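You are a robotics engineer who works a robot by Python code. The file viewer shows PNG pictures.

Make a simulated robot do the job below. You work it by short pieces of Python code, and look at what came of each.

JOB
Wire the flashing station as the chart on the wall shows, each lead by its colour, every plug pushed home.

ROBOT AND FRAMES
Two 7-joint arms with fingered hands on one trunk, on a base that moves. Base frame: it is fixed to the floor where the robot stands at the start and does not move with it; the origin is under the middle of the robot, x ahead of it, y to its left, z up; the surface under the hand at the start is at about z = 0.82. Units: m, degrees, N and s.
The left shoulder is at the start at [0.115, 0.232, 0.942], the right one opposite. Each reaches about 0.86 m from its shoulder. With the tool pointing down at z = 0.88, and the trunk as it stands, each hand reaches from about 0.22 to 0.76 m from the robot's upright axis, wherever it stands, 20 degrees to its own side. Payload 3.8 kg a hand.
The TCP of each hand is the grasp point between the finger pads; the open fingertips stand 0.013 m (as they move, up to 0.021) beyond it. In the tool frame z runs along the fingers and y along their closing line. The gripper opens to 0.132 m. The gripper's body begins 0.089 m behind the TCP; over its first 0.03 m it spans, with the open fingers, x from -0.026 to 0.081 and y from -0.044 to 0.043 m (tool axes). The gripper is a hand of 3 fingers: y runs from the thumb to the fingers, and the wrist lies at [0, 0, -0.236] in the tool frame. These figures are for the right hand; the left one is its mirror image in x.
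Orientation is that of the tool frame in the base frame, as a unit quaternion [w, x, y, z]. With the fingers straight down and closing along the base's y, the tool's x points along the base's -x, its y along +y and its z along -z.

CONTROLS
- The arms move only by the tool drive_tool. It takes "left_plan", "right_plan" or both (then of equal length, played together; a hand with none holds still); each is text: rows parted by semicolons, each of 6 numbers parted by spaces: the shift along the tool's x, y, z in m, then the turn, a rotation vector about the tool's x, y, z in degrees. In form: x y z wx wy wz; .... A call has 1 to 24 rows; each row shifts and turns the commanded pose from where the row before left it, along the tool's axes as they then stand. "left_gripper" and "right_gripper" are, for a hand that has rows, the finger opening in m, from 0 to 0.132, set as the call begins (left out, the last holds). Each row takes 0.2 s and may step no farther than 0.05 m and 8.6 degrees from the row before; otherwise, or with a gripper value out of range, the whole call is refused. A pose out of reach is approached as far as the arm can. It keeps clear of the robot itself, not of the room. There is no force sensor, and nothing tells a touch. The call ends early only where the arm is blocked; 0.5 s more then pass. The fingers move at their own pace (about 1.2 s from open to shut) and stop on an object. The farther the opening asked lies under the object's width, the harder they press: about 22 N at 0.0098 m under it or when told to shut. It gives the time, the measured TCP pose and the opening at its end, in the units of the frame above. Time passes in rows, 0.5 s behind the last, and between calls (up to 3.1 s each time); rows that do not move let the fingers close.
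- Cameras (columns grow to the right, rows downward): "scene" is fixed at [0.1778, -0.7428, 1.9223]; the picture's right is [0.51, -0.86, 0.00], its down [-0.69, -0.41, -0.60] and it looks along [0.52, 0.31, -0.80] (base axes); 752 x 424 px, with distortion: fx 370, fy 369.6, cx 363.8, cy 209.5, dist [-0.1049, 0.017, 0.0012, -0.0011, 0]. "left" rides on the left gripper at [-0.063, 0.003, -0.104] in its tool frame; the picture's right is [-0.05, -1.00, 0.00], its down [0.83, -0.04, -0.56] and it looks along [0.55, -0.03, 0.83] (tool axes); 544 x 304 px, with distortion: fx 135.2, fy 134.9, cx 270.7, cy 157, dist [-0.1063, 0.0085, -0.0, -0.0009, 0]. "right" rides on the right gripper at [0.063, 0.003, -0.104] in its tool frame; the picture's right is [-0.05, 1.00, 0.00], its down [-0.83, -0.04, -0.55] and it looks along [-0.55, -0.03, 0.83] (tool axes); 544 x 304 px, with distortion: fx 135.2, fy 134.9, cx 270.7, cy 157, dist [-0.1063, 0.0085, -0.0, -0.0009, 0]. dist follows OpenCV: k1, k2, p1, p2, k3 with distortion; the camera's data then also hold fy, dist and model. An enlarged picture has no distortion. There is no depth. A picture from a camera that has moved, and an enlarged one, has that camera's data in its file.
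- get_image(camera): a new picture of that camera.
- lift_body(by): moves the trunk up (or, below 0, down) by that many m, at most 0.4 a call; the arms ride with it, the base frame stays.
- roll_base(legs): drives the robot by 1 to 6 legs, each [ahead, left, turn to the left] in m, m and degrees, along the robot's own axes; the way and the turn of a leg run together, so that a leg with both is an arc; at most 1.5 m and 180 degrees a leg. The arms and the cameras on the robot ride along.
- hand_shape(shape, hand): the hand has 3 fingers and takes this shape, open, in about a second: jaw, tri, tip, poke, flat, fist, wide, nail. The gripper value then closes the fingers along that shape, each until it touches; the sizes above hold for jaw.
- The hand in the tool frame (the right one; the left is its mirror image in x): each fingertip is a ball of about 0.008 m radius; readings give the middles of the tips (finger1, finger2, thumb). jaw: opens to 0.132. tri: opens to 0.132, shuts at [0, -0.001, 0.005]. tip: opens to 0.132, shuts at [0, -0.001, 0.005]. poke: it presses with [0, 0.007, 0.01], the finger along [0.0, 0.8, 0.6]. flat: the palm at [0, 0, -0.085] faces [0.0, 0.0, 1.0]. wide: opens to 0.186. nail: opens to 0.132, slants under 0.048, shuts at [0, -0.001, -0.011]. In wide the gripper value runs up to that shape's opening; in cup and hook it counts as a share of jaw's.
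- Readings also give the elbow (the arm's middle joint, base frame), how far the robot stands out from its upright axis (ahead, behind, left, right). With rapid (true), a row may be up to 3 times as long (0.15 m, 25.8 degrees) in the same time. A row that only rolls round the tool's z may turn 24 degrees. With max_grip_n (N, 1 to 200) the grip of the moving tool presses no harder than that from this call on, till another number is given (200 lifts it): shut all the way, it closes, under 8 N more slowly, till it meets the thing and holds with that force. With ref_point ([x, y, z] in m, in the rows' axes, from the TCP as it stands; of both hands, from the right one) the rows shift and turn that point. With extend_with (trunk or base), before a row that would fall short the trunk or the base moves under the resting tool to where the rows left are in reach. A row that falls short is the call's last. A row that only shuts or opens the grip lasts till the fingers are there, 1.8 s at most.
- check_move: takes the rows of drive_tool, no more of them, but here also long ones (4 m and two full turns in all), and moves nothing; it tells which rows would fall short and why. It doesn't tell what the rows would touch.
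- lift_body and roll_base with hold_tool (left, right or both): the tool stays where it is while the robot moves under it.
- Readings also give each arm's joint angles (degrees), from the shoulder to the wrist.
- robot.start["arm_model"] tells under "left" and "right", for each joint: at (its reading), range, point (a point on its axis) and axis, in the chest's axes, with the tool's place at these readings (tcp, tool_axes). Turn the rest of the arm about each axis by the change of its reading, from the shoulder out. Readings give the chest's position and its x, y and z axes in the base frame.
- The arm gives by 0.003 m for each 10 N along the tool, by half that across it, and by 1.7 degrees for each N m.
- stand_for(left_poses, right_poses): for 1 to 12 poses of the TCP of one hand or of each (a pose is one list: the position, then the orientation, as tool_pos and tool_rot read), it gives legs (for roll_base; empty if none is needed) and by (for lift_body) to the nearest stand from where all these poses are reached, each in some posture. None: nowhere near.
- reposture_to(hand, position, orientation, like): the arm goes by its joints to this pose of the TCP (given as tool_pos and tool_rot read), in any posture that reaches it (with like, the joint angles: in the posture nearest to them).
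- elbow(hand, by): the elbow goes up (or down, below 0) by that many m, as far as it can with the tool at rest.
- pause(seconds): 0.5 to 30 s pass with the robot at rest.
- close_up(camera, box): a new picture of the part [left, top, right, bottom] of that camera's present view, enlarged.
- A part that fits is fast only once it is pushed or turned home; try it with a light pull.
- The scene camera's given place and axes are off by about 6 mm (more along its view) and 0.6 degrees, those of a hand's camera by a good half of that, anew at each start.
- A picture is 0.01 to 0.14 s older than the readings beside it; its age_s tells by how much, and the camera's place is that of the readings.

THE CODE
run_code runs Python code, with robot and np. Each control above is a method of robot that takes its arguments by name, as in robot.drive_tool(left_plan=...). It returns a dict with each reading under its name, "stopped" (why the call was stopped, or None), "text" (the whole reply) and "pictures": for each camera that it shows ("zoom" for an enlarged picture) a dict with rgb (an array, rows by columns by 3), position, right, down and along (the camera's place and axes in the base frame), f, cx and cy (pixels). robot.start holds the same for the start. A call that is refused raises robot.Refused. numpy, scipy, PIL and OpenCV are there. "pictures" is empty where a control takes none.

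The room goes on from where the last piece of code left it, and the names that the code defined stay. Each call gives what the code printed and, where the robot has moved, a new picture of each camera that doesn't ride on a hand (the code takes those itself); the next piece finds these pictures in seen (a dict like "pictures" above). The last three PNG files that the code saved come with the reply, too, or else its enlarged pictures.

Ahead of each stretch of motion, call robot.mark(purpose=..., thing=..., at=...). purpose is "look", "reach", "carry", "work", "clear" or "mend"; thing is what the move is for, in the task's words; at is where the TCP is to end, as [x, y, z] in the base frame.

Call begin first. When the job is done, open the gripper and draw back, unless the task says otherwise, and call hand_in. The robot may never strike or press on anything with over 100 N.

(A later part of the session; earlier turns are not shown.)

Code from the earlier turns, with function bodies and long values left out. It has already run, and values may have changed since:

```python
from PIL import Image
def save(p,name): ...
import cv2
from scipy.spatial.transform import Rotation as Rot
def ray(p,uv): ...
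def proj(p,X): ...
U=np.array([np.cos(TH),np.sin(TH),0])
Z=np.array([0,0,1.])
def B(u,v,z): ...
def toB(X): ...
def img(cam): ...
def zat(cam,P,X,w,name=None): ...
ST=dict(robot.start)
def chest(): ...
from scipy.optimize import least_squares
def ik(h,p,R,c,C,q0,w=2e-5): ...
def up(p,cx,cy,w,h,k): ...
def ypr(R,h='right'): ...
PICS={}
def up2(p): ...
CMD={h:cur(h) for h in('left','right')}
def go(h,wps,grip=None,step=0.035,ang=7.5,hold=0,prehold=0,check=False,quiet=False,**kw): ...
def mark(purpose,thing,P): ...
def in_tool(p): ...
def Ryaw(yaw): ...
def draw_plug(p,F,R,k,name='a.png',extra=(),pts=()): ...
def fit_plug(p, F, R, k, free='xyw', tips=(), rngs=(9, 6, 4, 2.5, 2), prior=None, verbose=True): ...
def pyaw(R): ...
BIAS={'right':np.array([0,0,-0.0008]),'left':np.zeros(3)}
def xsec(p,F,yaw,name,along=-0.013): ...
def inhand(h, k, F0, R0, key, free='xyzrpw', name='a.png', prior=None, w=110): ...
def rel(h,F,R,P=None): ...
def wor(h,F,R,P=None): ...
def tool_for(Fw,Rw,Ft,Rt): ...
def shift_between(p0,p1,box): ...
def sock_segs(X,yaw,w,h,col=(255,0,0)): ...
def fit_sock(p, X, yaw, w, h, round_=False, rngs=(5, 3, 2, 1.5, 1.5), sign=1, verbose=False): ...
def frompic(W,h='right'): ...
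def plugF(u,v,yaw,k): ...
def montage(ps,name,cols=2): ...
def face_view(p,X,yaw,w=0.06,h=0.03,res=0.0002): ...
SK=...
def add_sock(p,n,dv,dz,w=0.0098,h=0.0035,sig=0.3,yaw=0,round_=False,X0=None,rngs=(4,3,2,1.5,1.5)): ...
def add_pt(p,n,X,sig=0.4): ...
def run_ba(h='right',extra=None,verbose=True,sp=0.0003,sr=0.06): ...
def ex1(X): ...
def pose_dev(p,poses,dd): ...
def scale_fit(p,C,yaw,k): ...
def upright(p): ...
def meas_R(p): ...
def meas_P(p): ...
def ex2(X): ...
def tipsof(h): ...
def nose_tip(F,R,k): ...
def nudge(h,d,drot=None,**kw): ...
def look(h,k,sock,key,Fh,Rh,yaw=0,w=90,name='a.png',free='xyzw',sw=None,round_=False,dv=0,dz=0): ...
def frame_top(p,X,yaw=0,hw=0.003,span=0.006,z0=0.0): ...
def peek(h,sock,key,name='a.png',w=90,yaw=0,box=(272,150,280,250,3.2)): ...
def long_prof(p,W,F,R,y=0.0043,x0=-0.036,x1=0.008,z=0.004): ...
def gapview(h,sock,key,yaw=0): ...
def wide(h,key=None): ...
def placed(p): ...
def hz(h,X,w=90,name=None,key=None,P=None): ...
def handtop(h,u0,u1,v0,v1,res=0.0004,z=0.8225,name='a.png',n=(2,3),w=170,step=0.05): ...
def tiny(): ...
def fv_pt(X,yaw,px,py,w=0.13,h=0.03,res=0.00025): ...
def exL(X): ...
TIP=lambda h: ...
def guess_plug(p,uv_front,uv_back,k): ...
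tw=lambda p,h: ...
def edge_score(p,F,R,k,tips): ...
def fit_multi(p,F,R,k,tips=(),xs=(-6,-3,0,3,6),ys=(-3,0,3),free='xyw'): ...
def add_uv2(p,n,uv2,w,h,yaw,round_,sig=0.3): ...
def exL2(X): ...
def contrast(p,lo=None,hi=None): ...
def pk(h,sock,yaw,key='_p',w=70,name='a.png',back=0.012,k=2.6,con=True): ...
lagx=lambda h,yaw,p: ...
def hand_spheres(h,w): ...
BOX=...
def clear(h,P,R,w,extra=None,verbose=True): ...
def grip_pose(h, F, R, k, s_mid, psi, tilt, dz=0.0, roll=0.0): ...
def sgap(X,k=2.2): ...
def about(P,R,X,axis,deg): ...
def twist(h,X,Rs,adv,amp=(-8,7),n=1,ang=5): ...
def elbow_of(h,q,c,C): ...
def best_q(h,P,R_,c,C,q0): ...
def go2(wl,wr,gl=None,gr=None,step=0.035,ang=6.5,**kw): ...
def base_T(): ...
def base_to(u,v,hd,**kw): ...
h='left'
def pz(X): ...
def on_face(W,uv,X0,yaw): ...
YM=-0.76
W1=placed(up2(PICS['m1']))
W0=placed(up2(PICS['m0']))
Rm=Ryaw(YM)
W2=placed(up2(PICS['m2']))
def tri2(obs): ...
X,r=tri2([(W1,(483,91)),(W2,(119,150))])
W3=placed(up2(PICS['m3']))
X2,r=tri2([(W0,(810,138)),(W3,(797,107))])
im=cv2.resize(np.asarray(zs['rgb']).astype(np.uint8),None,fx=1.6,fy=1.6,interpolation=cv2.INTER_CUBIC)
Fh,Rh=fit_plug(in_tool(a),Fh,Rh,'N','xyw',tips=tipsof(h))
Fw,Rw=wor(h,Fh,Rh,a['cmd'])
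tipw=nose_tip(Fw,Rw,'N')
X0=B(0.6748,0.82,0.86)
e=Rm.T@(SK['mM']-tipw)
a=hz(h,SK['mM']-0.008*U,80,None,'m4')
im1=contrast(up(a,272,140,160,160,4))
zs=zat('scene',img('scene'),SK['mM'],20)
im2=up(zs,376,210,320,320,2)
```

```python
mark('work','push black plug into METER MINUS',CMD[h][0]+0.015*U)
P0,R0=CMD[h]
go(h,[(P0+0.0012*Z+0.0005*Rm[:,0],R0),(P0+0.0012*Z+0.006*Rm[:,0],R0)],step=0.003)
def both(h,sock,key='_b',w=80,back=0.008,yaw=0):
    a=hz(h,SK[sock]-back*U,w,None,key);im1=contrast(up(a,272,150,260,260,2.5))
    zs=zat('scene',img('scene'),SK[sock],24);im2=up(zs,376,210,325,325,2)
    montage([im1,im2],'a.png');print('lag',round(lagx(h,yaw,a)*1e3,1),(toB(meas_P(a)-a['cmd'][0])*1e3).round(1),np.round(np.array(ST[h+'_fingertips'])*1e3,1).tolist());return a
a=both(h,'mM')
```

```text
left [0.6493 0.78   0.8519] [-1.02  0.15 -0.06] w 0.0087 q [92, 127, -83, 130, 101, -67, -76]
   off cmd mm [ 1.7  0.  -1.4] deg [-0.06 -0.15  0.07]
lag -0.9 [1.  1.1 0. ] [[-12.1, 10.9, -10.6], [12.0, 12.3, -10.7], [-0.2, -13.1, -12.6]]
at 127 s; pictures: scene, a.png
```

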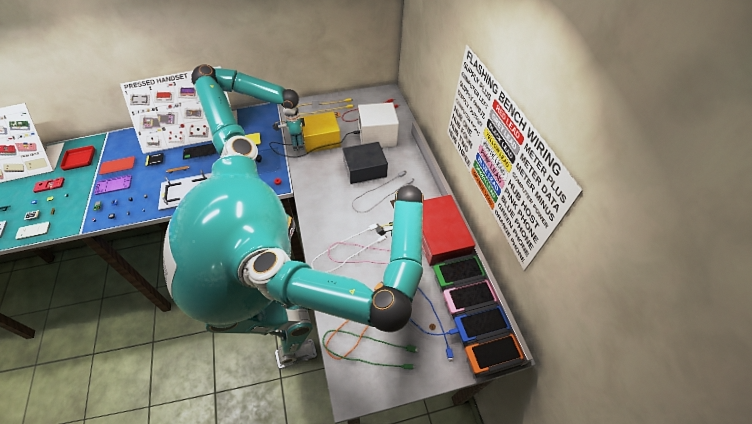

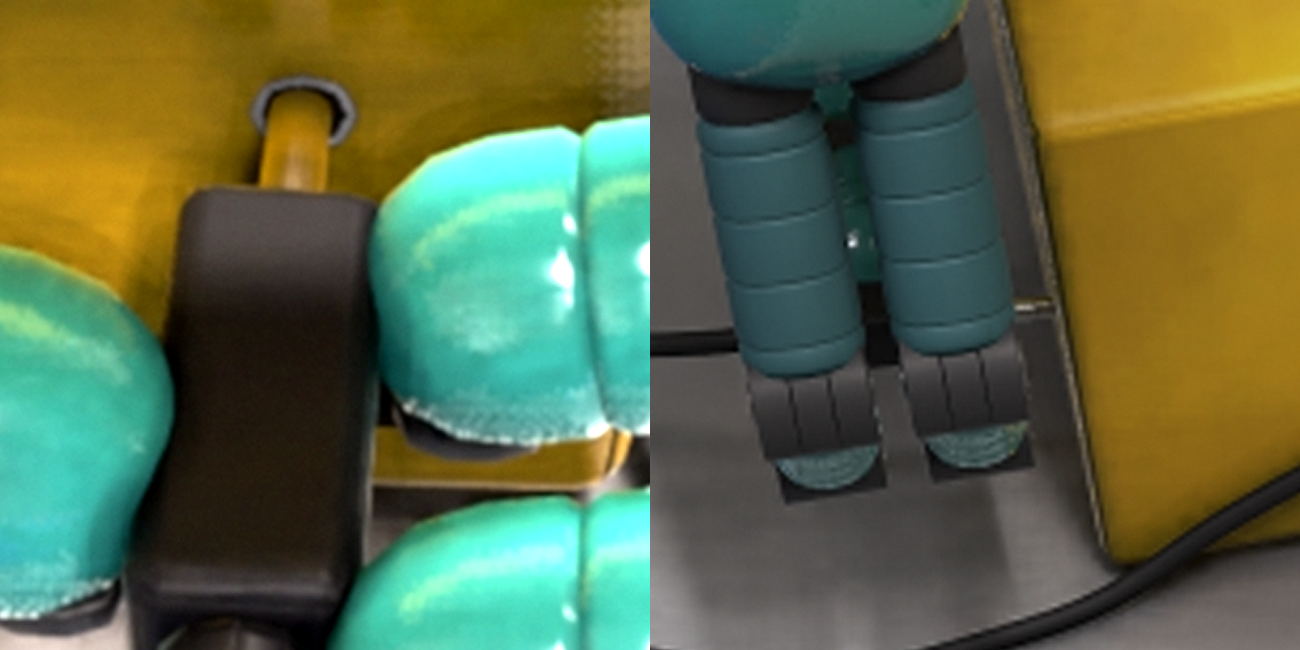

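```python
nudge(h,0.0045*Rm[:,0],step=0.003)
a=both(h,'mM')
import linecache
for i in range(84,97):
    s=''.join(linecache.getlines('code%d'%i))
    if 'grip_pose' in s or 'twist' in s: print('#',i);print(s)
```

```text
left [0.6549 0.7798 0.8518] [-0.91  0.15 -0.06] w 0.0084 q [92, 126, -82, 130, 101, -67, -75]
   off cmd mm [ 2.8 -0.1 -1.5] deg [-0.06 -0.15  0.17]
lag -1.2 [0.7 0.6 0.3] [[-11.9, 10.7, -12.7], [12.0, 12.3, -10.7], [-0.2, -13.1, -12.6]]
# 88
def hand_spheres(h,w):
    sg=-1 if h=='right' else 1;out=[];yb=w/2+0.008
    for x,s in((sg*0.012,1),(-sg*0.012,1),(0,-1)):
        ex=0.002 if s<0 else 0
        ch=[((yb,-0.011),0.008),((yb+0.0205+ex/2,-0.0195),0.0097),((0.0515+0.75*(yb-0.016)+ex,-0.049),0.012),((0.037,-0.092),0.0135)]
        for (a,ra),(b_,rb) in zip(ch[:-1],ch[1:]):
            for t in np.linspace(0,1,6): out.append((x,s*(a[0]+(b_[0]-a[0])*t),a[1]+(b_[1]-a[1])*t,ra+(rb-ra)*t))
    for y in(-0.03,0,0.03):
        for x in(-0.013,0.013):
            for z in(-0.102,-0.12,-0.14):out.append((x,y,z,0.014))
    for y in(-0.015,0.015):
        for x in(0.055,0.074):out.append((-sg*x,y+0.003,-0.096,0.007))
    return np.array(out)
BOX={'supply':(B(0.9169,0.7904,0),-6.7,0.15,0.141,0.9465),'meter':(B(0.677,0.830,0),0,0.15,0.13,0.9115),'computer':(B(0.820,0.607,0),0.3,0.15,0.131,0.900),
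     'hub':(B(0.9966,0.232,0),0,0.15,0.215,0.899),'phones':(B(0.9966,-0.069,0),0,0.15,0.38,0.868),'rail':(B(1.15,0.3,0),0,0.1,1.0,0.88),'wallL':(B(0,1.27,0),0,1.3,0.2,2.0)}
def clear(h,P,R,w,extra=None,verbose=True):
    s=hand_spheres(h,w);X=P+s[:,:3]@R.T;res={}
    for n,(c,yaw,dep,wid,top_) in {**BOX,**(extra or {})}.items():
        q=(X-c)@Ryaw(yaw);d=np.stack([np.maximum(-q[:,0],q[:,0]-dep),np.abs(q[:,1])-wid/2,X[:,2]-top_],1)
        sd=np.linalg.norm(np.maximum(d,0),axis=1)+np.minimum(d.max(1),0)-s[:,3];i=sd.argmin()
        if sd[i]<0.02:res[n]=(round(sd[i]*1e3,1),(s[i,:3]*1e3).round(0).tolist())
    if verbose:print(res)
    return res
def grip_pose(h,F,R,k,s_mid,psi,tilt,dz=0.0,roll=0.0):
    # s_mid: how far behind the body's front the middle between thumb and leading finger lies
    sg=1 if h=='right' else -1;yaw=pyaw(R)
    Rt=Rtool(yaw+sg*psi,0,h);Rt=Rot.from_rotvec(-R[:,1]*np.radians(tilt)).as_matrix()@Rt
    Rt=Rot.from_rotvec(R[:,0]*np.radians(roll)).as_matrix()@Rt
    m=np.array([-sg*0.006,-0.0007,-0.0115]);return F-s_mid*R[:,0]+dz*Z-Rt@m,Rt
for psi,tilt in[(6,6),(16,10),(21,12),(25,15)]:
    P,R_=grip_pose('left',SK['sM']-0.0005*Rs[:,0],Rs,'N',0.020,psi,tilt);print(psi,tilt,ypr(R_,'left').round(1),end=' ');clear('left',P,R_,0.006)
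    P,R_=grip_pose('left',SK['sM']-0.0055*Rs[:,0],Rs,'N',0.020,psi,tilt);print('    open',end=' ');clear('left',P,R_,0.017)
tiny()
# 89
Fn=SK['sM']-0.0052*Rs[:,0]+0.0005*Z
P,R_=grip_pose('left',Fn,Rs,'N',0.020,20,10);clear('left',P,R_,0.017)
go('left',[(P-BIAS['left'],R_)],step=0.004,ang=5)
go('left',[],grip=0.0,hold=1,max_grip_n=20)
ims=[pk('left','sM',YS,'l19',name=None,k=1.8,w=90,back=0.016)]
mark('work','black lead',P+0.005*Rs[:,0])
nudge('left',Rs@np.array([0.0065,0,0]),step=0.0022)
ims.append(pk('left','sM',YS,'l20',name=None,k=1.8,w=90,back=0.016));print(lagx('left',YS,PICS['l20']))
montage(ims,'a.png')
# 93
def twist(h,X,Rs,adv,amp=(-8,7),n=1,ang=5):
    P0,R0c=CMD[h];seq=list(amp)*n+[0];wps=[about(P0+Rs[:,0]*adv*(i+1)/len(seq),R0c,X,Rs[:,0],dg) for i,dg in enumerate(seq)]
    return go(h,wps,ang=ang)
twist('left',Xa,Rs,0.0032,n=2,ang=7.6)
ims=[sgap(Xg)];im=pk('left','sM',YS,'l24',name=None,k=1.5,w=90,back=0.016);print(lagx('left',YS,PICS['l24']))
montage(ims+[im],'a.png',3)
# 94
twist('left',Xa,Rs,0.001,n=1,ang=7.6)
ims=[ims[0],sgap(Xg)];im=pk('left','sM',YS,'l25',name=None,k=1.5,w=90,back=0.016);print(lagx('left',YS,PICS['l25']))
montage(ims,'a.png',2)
at 128 s; pictures: scene, a.png
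```

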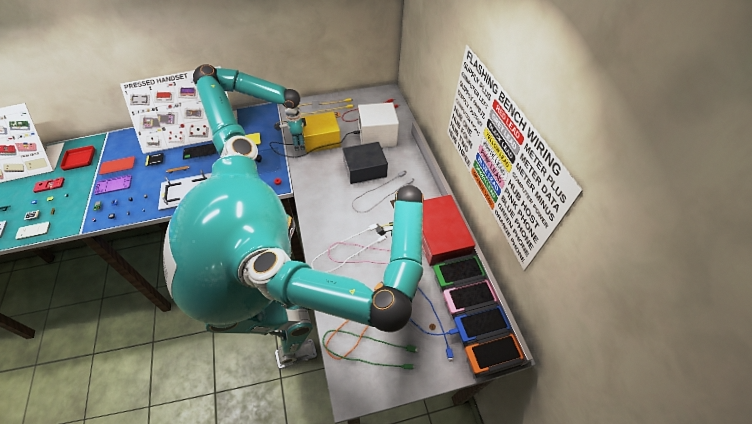

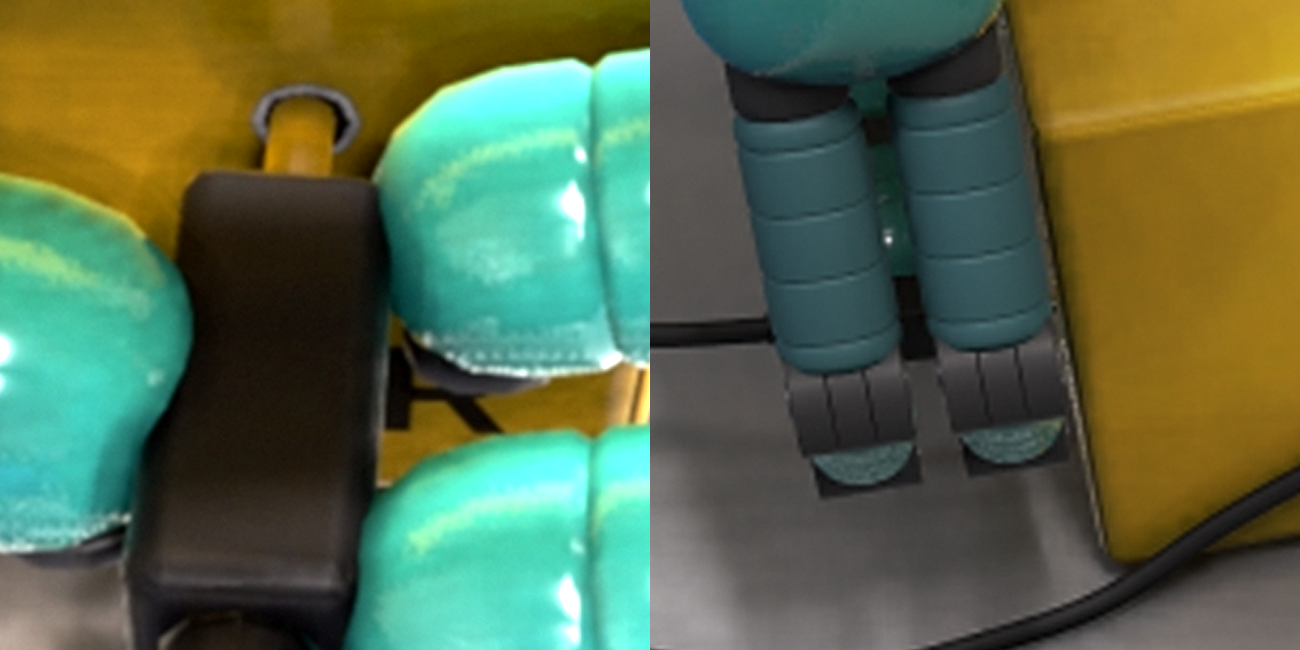

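```python
a=PICS['_b'];W=placed(a)
Xs,_,_,_=fit_sock(placed(PICS['m4']),SK['mM'],YM,0.0045,0.0045,True);print(toB(Xs))
Fw,Rw=fit_plug(W,SK['mM']-0.009*Rm[:,0],Rm,'N','xyr',tips=[a['cmd'][0]+a['cmd'][1]@np.array(t) for t in ST[h+'_fingertips']])
print((Rm.T@(Fw-SK['mM'])*1e3).round(1))
draw_plug(up2(W),Fw,Rw,'N','a.png')
gap=-(Fw-SK['mM'])@Rm[:,0]
Fn=SK['mM']-gap*Rm[:,0]+0.0005*Z
P,R_=grip_pose('left',Fn,Rm,'N',0.020,20,10);clear('left',P,R_,0.017);clear('left',P+gap*Rm[:,0],R_,0.008)
go('left',[(P-BIAS['left'],R_)],step=0.004,ang=7,check=True)
```

```text
[0.67427585 0.78048738 0.86070403]
fit {'x': np.float64(0.55), 'y': np.float64(-0.3), 'r': np.float64(0.84)} n 43 rms 0.7
[-8.4 -0.3  0. ]
{'meter': (np.float64(10.6), [0.0, -54.0, -49.0])}
{'meter': (np.float64(3.3), [0.0, -50.0, -49.0])}
4 every row is in reach
left fingertips at the last pose, as now bent (base frame): [[0.993, 0.098, 0.858], [1.001, 0.076, 0.861], [1.018, 0.097, 0.862]]
at 128 s; pictures: scene, a.png
```

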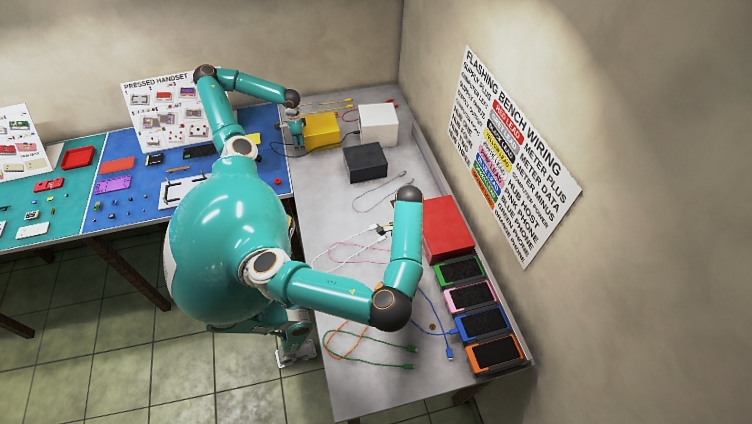

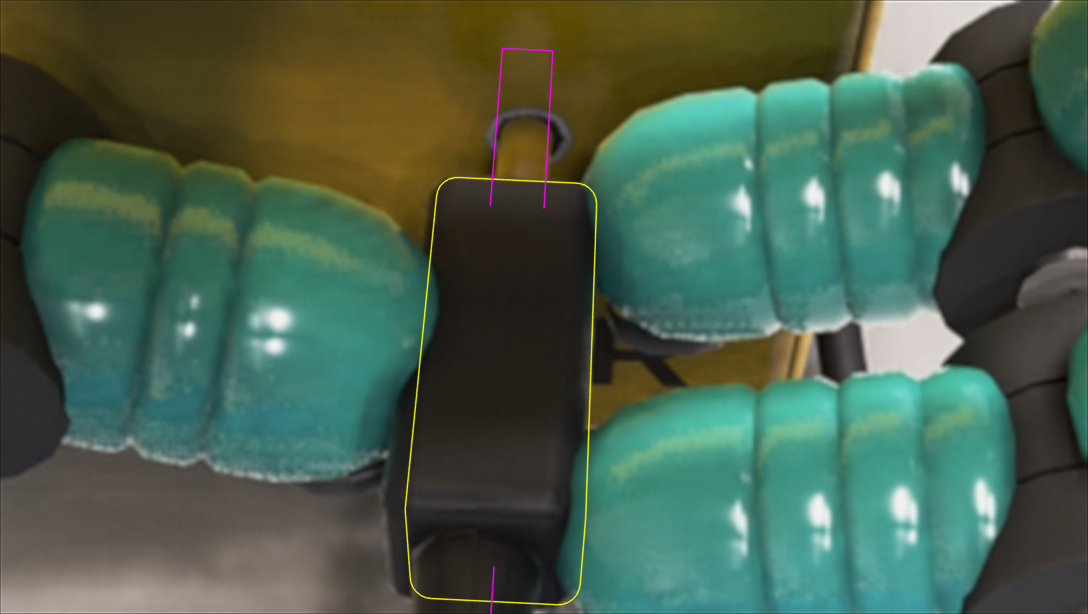

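```python
go('left',[(P-BIAS['left'],R_)],grip=0.017,prehold=1,step=0.004,ang=7)
go('left',[],grip=0.0,hold=1,max_grip_n=200)
nudge(h,0.006*Rm[:,0],step=0.003,quiet=True)
a=both(h,'mM',w=90,back=0.014)
```

```text
left [0.6432 0.7824 0.8473] [-20.29   9.3    3.41] w 0.0169 q [94, 135, -89, 136, 97, -54, -98]
   off cmd mm [ 2.2 -0.1 -3.1] deg [0.05 0.12 0.19]
left [0.6437 0.7825 0.8474] [-20.23   9.29   3.4 ] w 0.0029 q [94, 135, -89, 136, 97, -54, -98]
   off cmd mm [ 2.7 -0.  -3. ] deg [0.05 0.12 0.25]
lag 2.5 [-1.9 -1.5 -0.3] [[-12.0, 2.9, -13.3], [12.1, 11.4, -11.1], [0.8, -6.3, -14.2]]
at 135 s; pictures: scene, a.png
```

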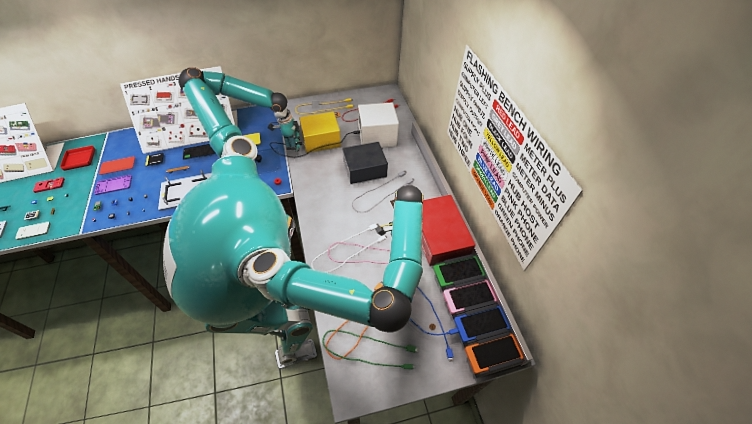

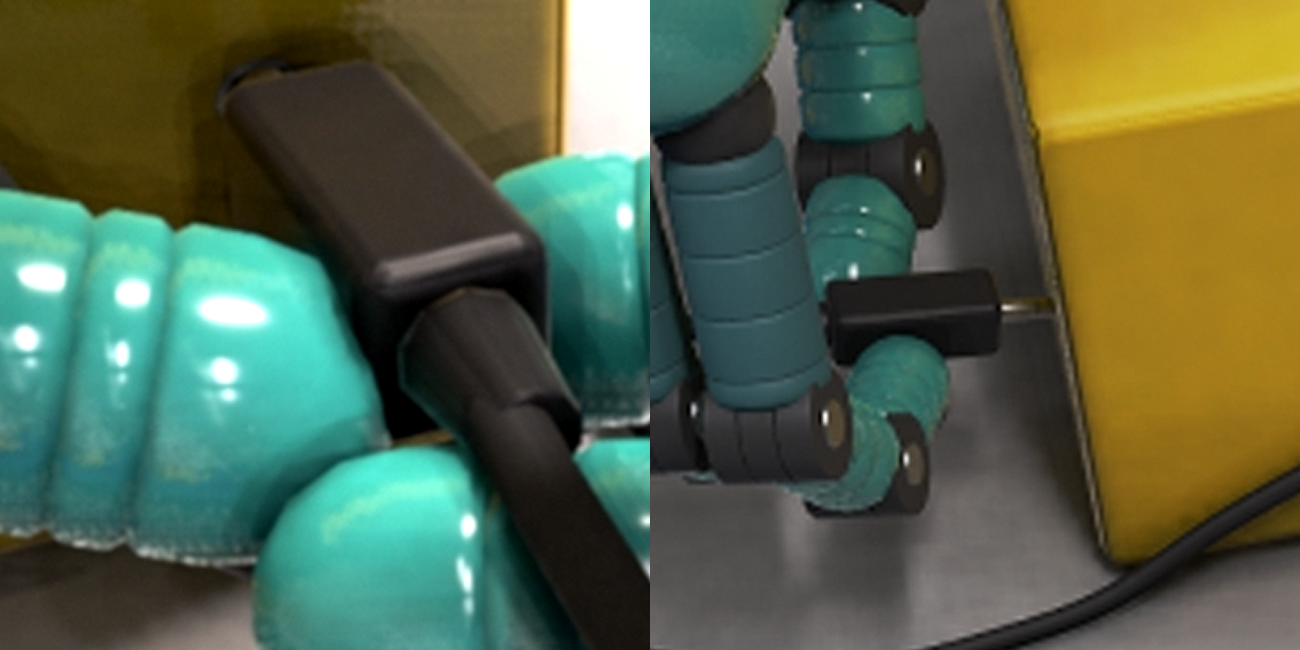

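```python
a=hz(h,SK['mM']-0.02*U,110,None,'m6');W=placed(a);tp=[a['cmd'][0]+a['cmd'][1]@np.array(t) for t in ST[h+'_fingertips']]
Xs=on_face(placed(PICS['_b']),(272+(268-325)/2.5,150+(100-325)/2.5),SK['mM'],YM);print('sock seen',(Rm.T@(Xs-SK['mM'])*1e3).round(1))
best=None
for pit in(0,6,12):
  for rl in(-15,0,15):
    R0_=Rm@Rot.from_euler('yx',[pit,rl],degrees=True).as_matrix()
    F1,R1=fit_plug(W,Xs-0.009*R0_[:,0],R0_,'N','xyzrpw',tips=tp,verbose=False,prior=0.02);s=edge_score(W,F1,R1,'N',tp)
    if best is None or s>best[0]:best=(s,F1,R1)
s,Fw,Rw=best;print(s,(Rm.T@(Fw-Xs)*1e3).round(1),Rot.from_matrix(Rm.T@Rw).as_rotvec(degrees=True).round(1))
print([(Rw.T@(t-Fw)*1e3).round(1).tolist() for t in tp]);print([(Rm.T@(t-Xs)*1e3).round(1).tolist() for t in tp])
draw_plug(up2(W),Fw,Rw,'N','a.png')
zs=zat('scene',img('scene'),SK['mM']-0.015*U,24);save(up(zs,376,210,500,320,2),'b.png')
```

```text
sock seen [-0.   0.2  3. ]
3.282933591794924 [-6.  -0.4  0.5] [ 3.9 14.6  0.9]
[[-32.3, 2.9, -13.1], [-13.8, -13.3, -5.9], [-18.8, 7.3, -6.3]]
[[-40.6, 2.6, -3.9], [-20.7, -13.6, -2.7], [-25.8, 6.9, -0.4]]
at 141 s; pictures: a.png, b.png
```

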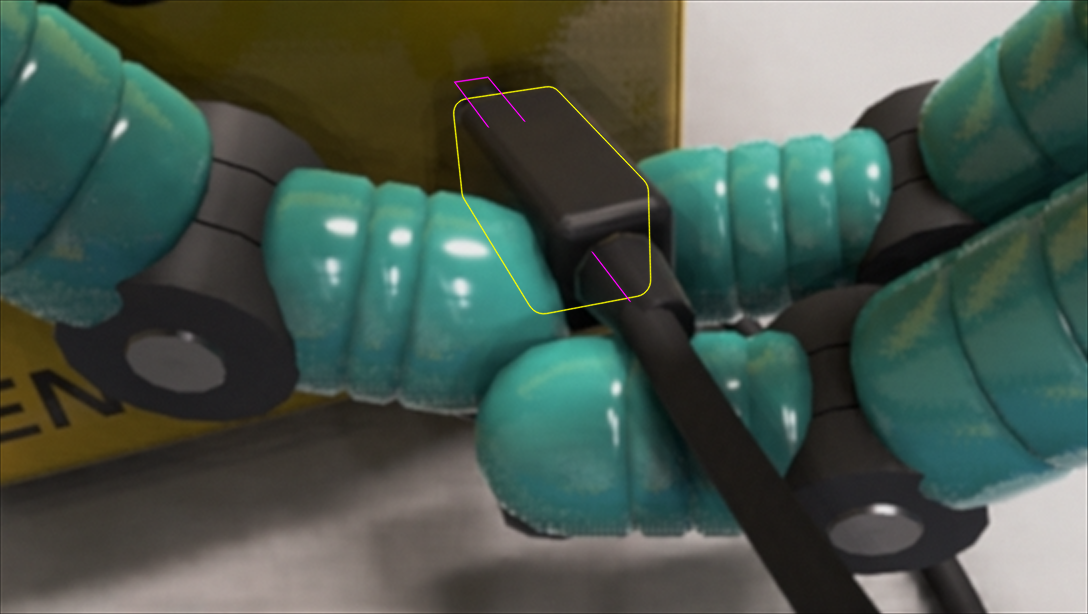

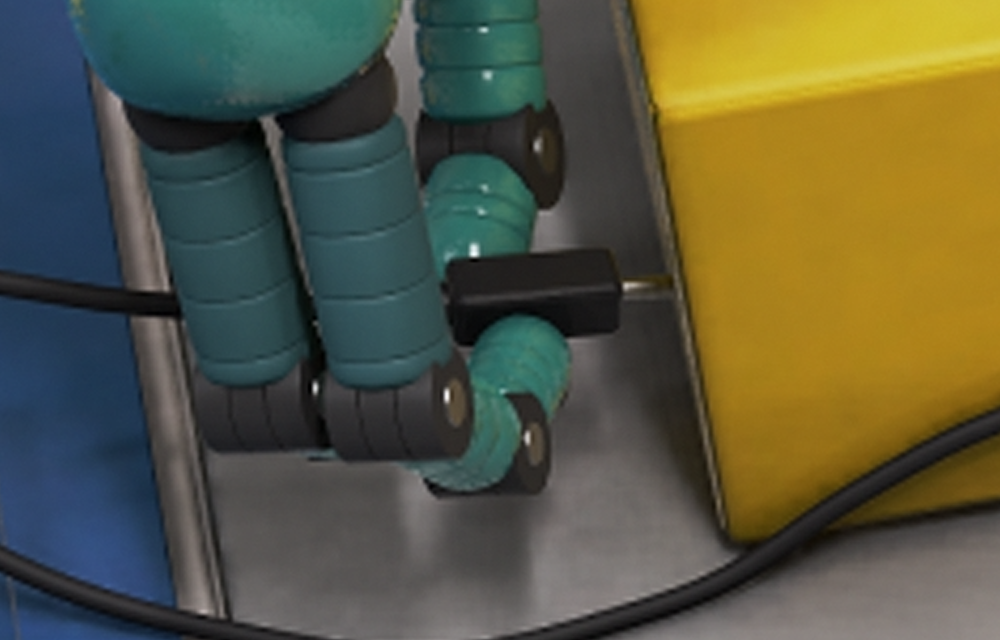

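```python
mark('mend','black plug in METER MINUS',CMD[h][0])
nudge(h,-0.0045*Rm[:,0]+0.0033*Z,grip=0.017,prehold=2,step=0.004)
a=both(h,'mM',w=90,back=0.014)
```

```text
left [0.645  0.7843 0.8503] [-20.28   9.55   3.44] w 0.0174 q [94, 135, -89, 135, 98, -54, -99]
   off cmd mm [ 2.5  1.8 -3.4] deg [-0.01 -0.13  0.19]
lag -1.6 [ 1.8  1.3 -0.9] [[-12.4, 16.5, -10.1], [11.6, 16.8, -11.1], [0.3, -17.1, -11.8]]
at 144 s; pictures: scene, a.png
```

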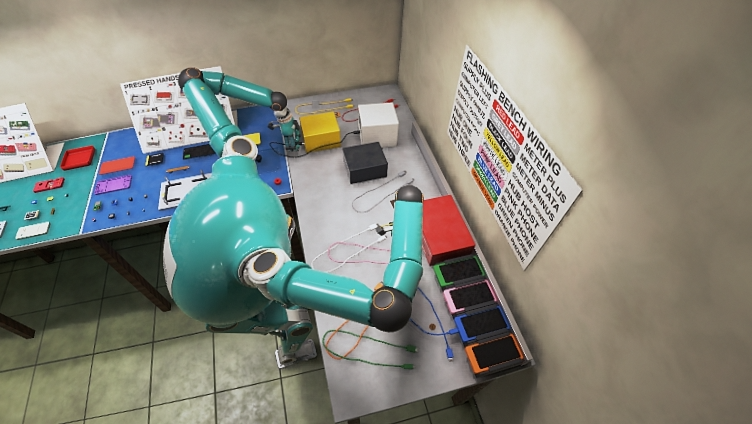

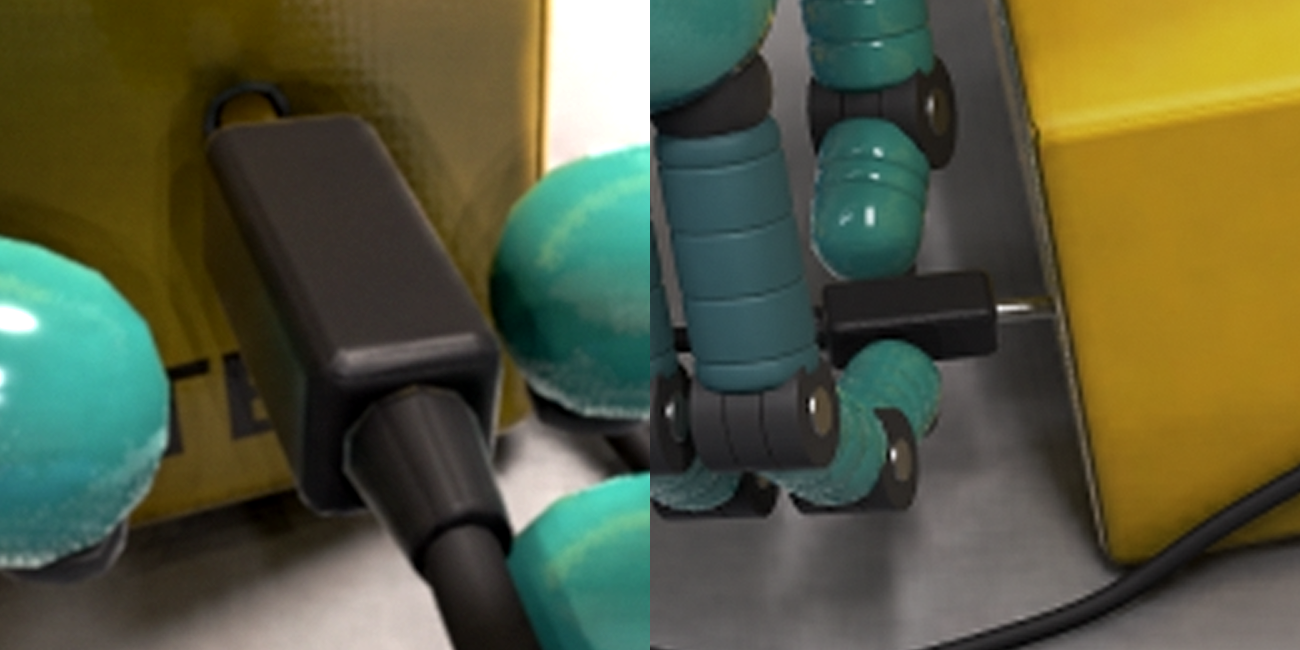

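```python
def fit_in_sock(h,sock,yaw,k,g0,uv_s=None,key='_f',w=110,free='xyzrpw',rolls=(-12,0,12),pits=(-4,4),name='a.png'):
    Rm=Ryaw(yaw);a=hz(h,SK[sock]-0.02*U,w,None,key);W=placed(a);tp=[a['cmd'][0]+a['cmd'][1]@np.array(t) for t in ST[h+'_fingertips']]
    best=None
    for pit in pits:
      for rl in rolls:
        for dz in(-0.002,0,0.003):
          for dy in(-0.0015,0.0015):
            R0_=Rm@Rot.from_euler('yx',[pit,rl],degrees=True).as_matrix()
            try:F1,R1=fit_plug(W,SK[sock]+dz*Z+dy*Rm[:,1]-g0*R0_[:,0],R0_,k,free,tips=tp,verbose=False,prior=0.02,rngs=(8,5,3,2))
            except Exception:continue
            s=edge_score(W,F1,R1,k,tp)
            if best is None or s>best[0]:best=(s,F1,R1)
    s,Fw,Rw=best;print(round(s,2),'F-sock',(Rm.T@(Fw-SK[sock])*1e3).round(1),'rot',Rot.from_matrix(Rm.T@Rw).as_rotvec(degrees=True).round(1))
    print('tips in plug',[(Rw.T@(t-Fw)*1e3).round(1).tolist() for t in tp])
    if name:draw_plug(up2(W),Fw,Rw,k,name)
    return Fw,Rw
Fw,Rw=fit_in_sock(h,'mM',YM,'N',0.009)
```

```text
3.98 F-sock [-15.2  -0.8   5.5] rot [ 5.7  7.6 -1.6]
tips in plug [[-32.9, -11.0, -10.6], [-11.6, -18.1, -2.1], [-11.8, 17.5, -4.7]]
at 144 s; pictures: a.png
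```

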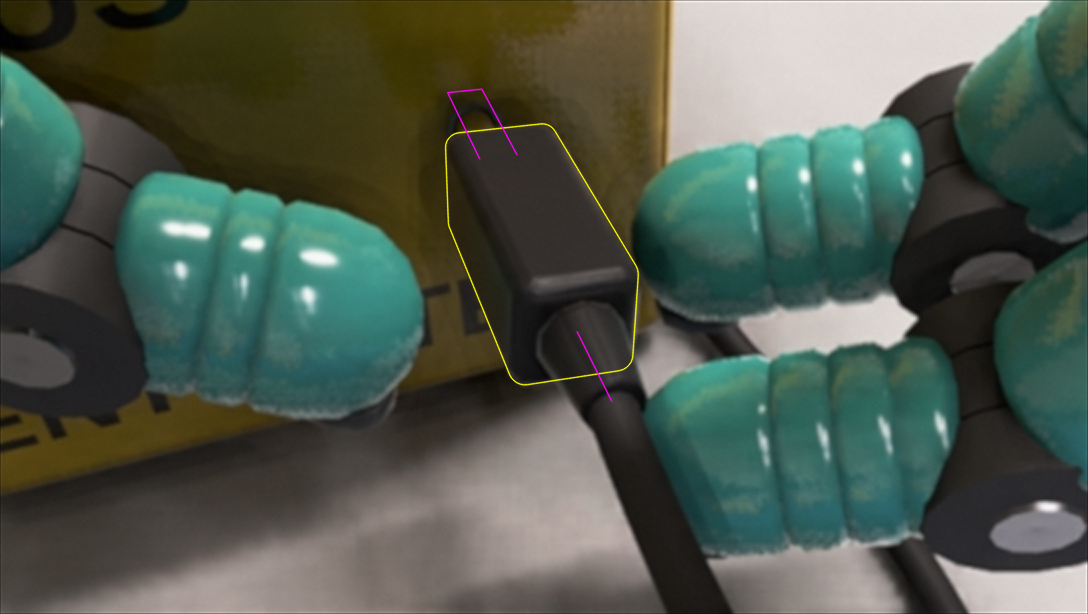

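```python
mark('work','push black plug home in METER MINUS',CMD[h][0]+0.012*U)
go('left',[],grip=0.0,hold=1,max_grip_n=200,quiet=True);print(ST[h+'_fingertips'])
nudge(h,0.007*Rm[:,0],step=0.0035,quiet=True)
a=both(h,'mM',w=90,back=0.014)
```

```text
[[-0.0123, 0.0062, -0.0118], [0.013, 0.0081, -0.012], [0.0004, -0.0097, -0.0144]]
lag 3.1 [-2.9  0.4 -0.4] [[-12.0, 2.7, -13.5], [12.5, 11.1, -11.3], [0.3, -8.4, -14.7]]
at 146 s; pictures: scene, a.png
```

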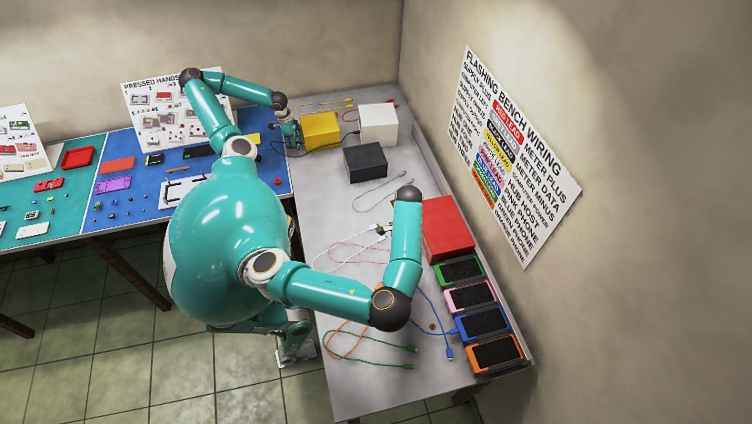

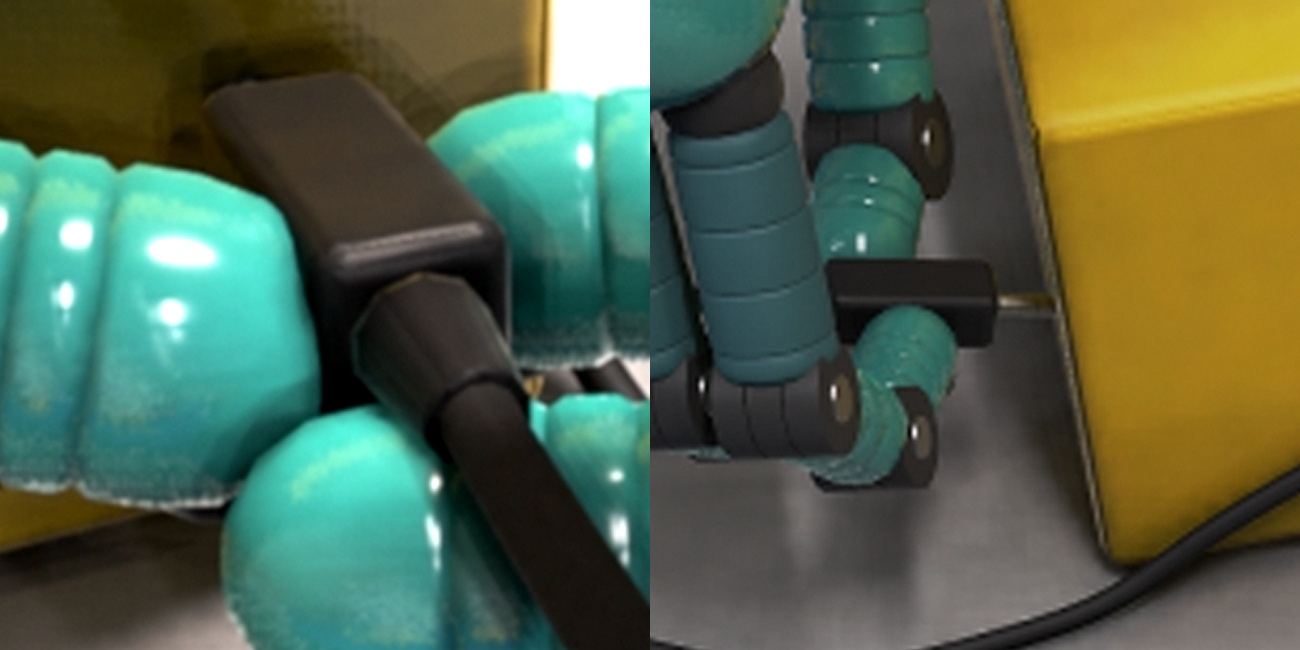

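```python
Fw,Rw=fit_in_sock(h,'mM',YM,'N',0.009,pits=(8,16),rolls=(-8,8))
zs=zat('scene',img('scene'),SK['mM']-0.015*U,20);Zs=up(zs,376,210,500,320,2)
d=proj(Zs,Fw)-proj(Zs,Fw-0.026*Rw[:,0]);d0=proj(Zs,Fw)-proj(Zs,Fw-0.026*Rm[:,0]);print(np.degrees(np.arctan2(d[1],d[0])),np.degrees(np.arctan2(d0[1],d0[0])),np.linalg.norm(d))
save(contrast(Zs),'b.png')
```

```text
3.75 F-sock [-8.4 -0.4  6.2] rot [8.3 8.7 4. ]
tips in plug [[-28.5, 4.4, -8.6], [-10.0, -12.5, -1.8], [-13.9, 10.3, -3.3]]
-5.621971436744422 -8.869891955399494 165.3376911767839
at 146 s; pictures: a.png, b.png
```

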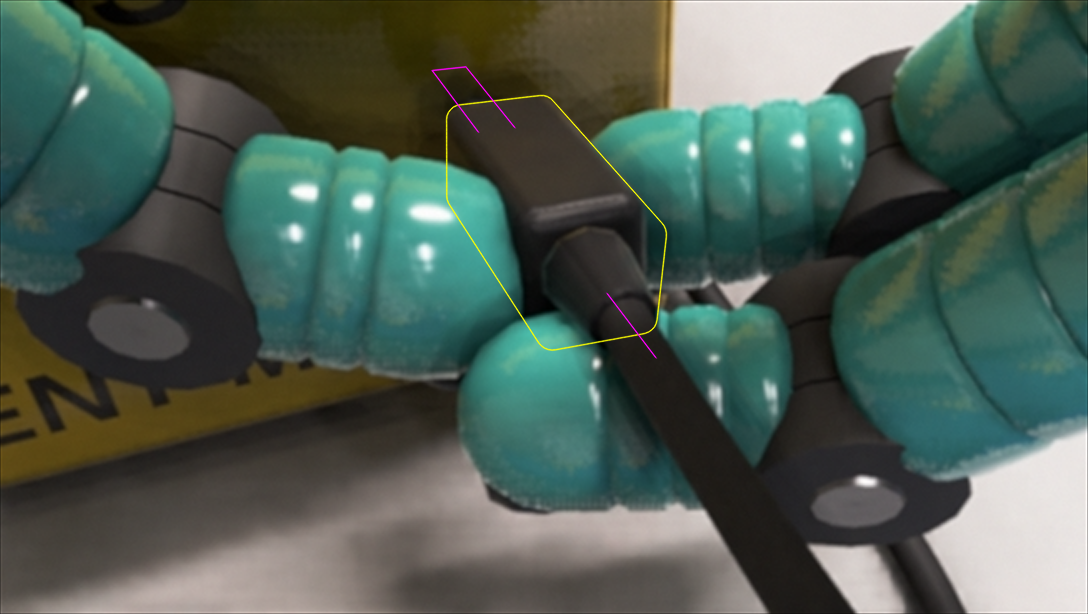

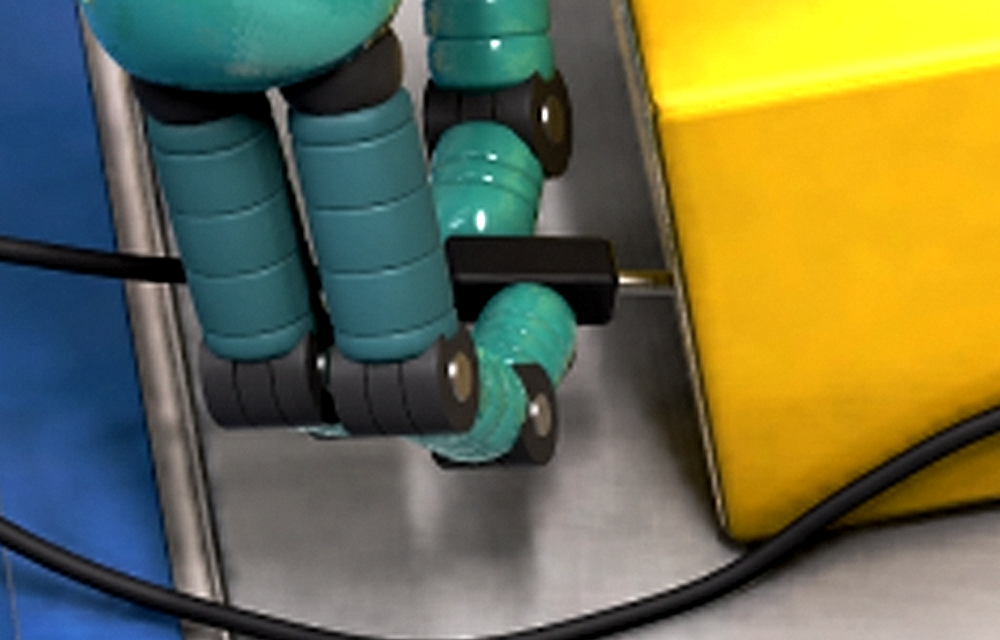

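```python
Wf=placed(up2(PICS['_f']))
cp=np.array([[-.0003,.0046,.0049],[-.0003,-.0046,.0049],[-.0255,-.0046,.0049],[-.0255,.0046,.0049]]);uv=np.array([(453,109),(549,98),(632,198),(525,212)],float)
def f(x,ws=3):
    R1=Rm@Rot.from_rotvec(x[3:],degrees=True).as_matrix();F1=SK['mM']+Rm@x[:3]*1e-3
    d=proj(Zs,F1)-proj(Zs,F1-0.026*R1[:,0])
    return np.r_[(proj(Wf,F1+cp@R1.T)-uv).ravel()/2,ws*(np.degrees(np.arctan2(d[1],d[0]))-0.8)/1.5,(x[0]+8.7)/0.7]
for ws in(0,1):
    s=least_squares(f,[-8.5,0,4,0,14,0],args=(ws,));print(s.x.round(1),s.fun.round(1))
x=s.x;R1=Rm@Rot.from_rotvec(x[3:],degrees=True).as_matrix();F1=SK['mM']+Rm@x[:3]*1e-3
draw_plug(Wf,F1,R1,'N','a.png')
tp=[PICS['_f']['cmd'][0]+PICS['_f']['cmd'][1]@np.array(t) for t in ST[h+'_fingertips']]
print([(R1.T@(t-F1)*1e3).round(1).tolist() for t in tp],(toB(meas_P(PICS['_f'])-PICS['_f']['cmd'][0])*1e3).round(1))
```

```text
[-7.4 -1.1  4.5  6.1 16.  -1.1] [-0.7 -0.   0.4  0.3  3.  -0.2 -2.5  0.2  0.   1.8]
[-7.3 -1.1  4.5  6.1 15.8 -0.9] [-0.9 -0.2  0.2  0.2  3.1 -0.  -2.3  0.3  1.5  2. ]
[[-29.1, 2.9, -10.5], [-10.0, -12.5, -2.0], [-15.9, 10.0, -3.5]] [-2.9  0.4 -0.4]
at 146 s; pictures: a.png
```

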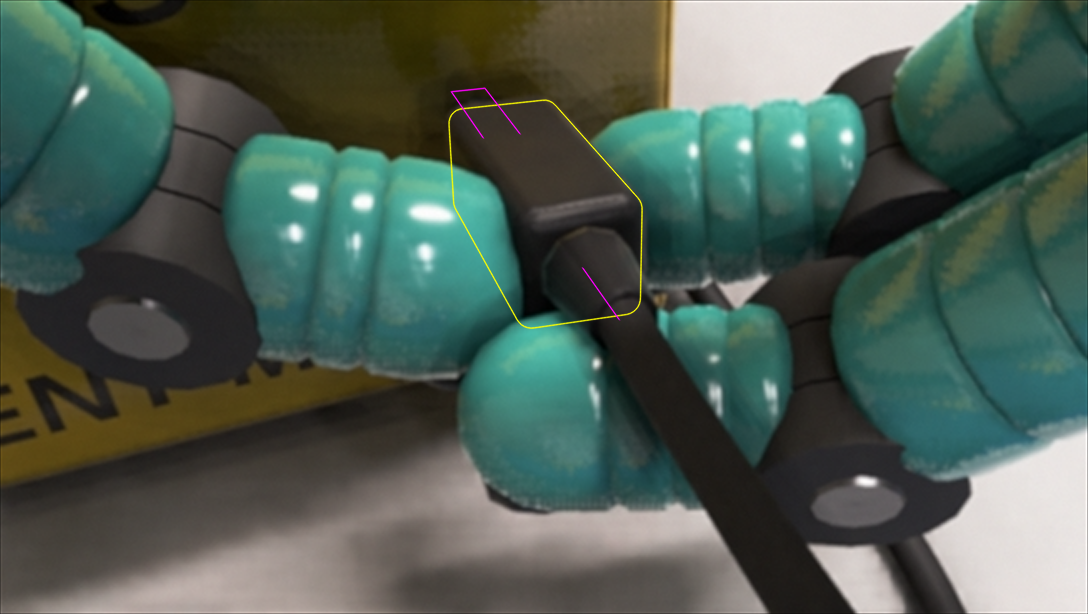

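```python
Xp=F1+0.0115*R1[:,0];P0,R0=CMD[h]
Pn,Rn=about(P0,R0,Xp-BIAS[h],Rm[:,1],-15);Pn=Pn-0.001*Rm[:,0];print(toB(Pn),ypr(Rn,h));clear(h,Pn+BIAS[h]+0.009*U,Rn,0.005)
go(h,[(Pn,Rn),(Pn+0.012*U,Rn)],ang=5,check=True)
c,C=chest();print(ik(h,Pn,Rn,c,C,np.array(ST[h+'_joint angles'])))
```

```text
[0.6520154  0.78236829 0.84691985] [-19.01612401  23.88550461   8.31087173]
{'meter': (np.float64(0.9), [0.0, -32.0, -20.0])}
4 every row is in reach
left fingertips at the last pose, as now bent (base frame): [[1.014, 0.086, 0.852], [1.016, 0.062, 0.859], [1.028, 0.081, 0.86]]
(array([  95.74761777,  143.01604205,  -99.46184339,  139.92670218,
         89.5465352 ,  -35.11269541, -100.96852196]), np.float64(6.24379292999316e-06))
at 146 s; pictures: scene
```

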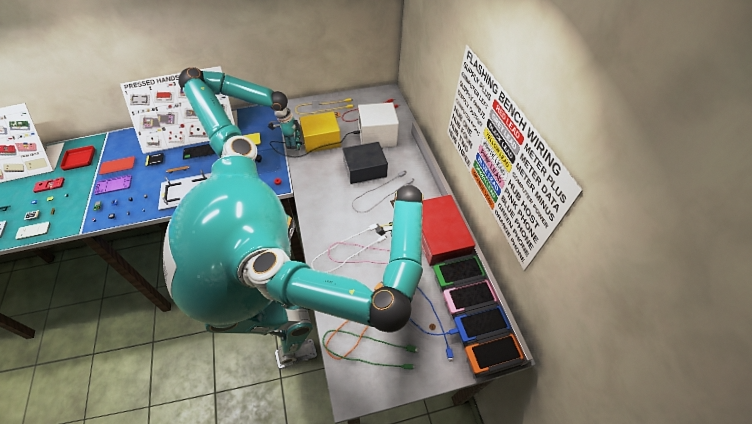

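```python
mark('mend','line black plug up with METER MINUS',Pn)
go(h,[(Pn+0.0007*Z,Rn)],ang=4)
a=both(h,'mM',w=90,back=0.014)
```

```text
left [0.6526 0.7821 0.8452] [-19.    24.13   8.21] w 0.0023 q [96, 143, -100, 140, 90, -34, -101]
   off cmd mm [ 0.6 -0.3 -2.4] deg [-0.18 -0.2  -0.02]
lag 0.1 [ 0.3 -0.3 -1. ] [[-12.7, 2.2, -12.4], [12.3, 11.9, -11.0], [0.2, -7.2, -15.2]]
at 147 s; pictures: scene, a.png
```

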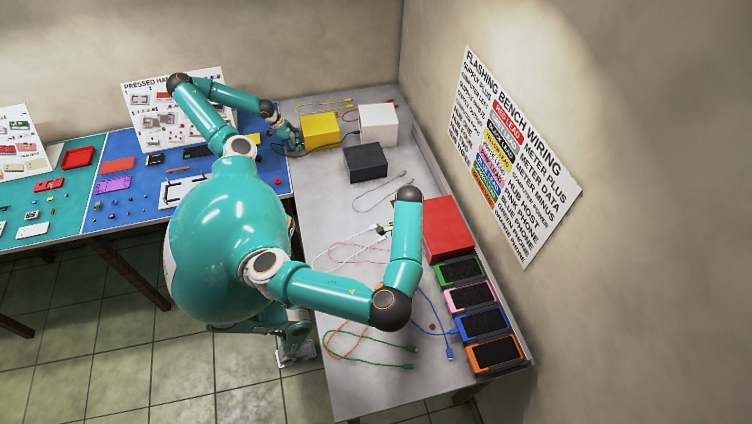

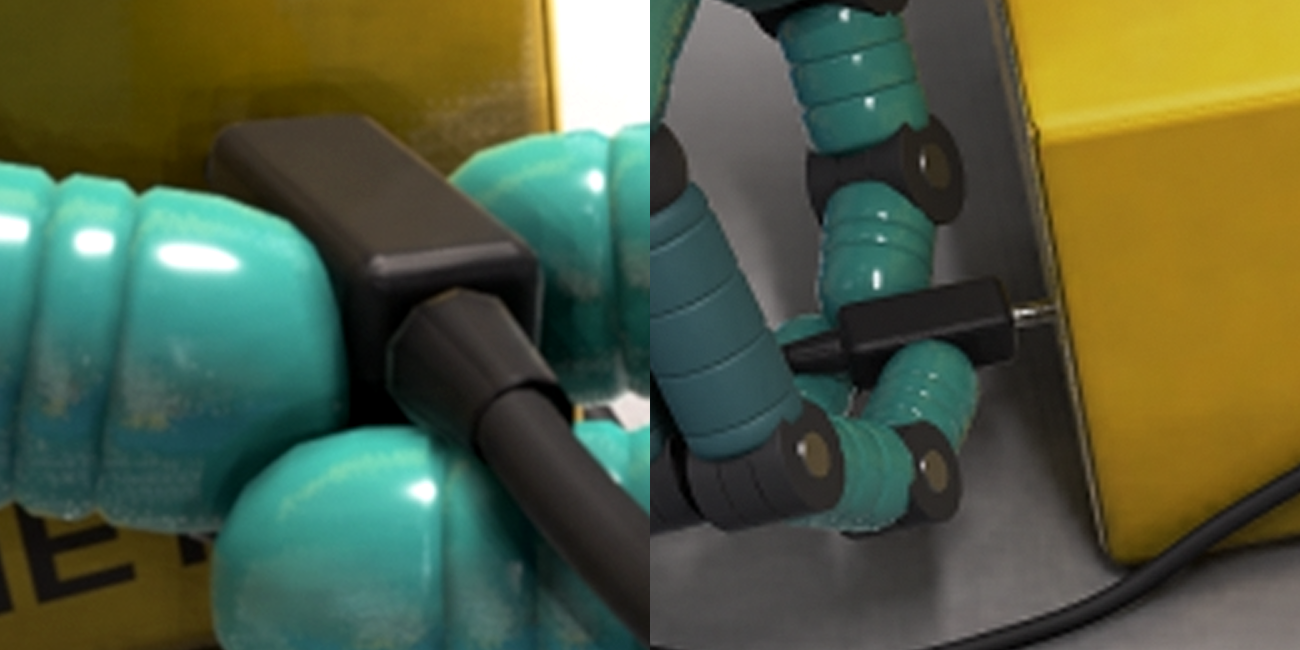

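```python
mark('work','push black plug home in METER MINUS',CMD[h][0]+0.008*U)
nudge(h,0.008*Rm[:,0]+0.0008*Z,step=0.003,quiet=True)
a=both(h,'mM',w=90,back=0.014)
```

```text
lag 4.2 [-4.1 -0.2 -2.4] [[-11.6, 2.0, -14.2], [12.3, 11.9, -11.0], [0.2, -7.2, -15.2]]
at 148 s; pictures: scene, a.png
```

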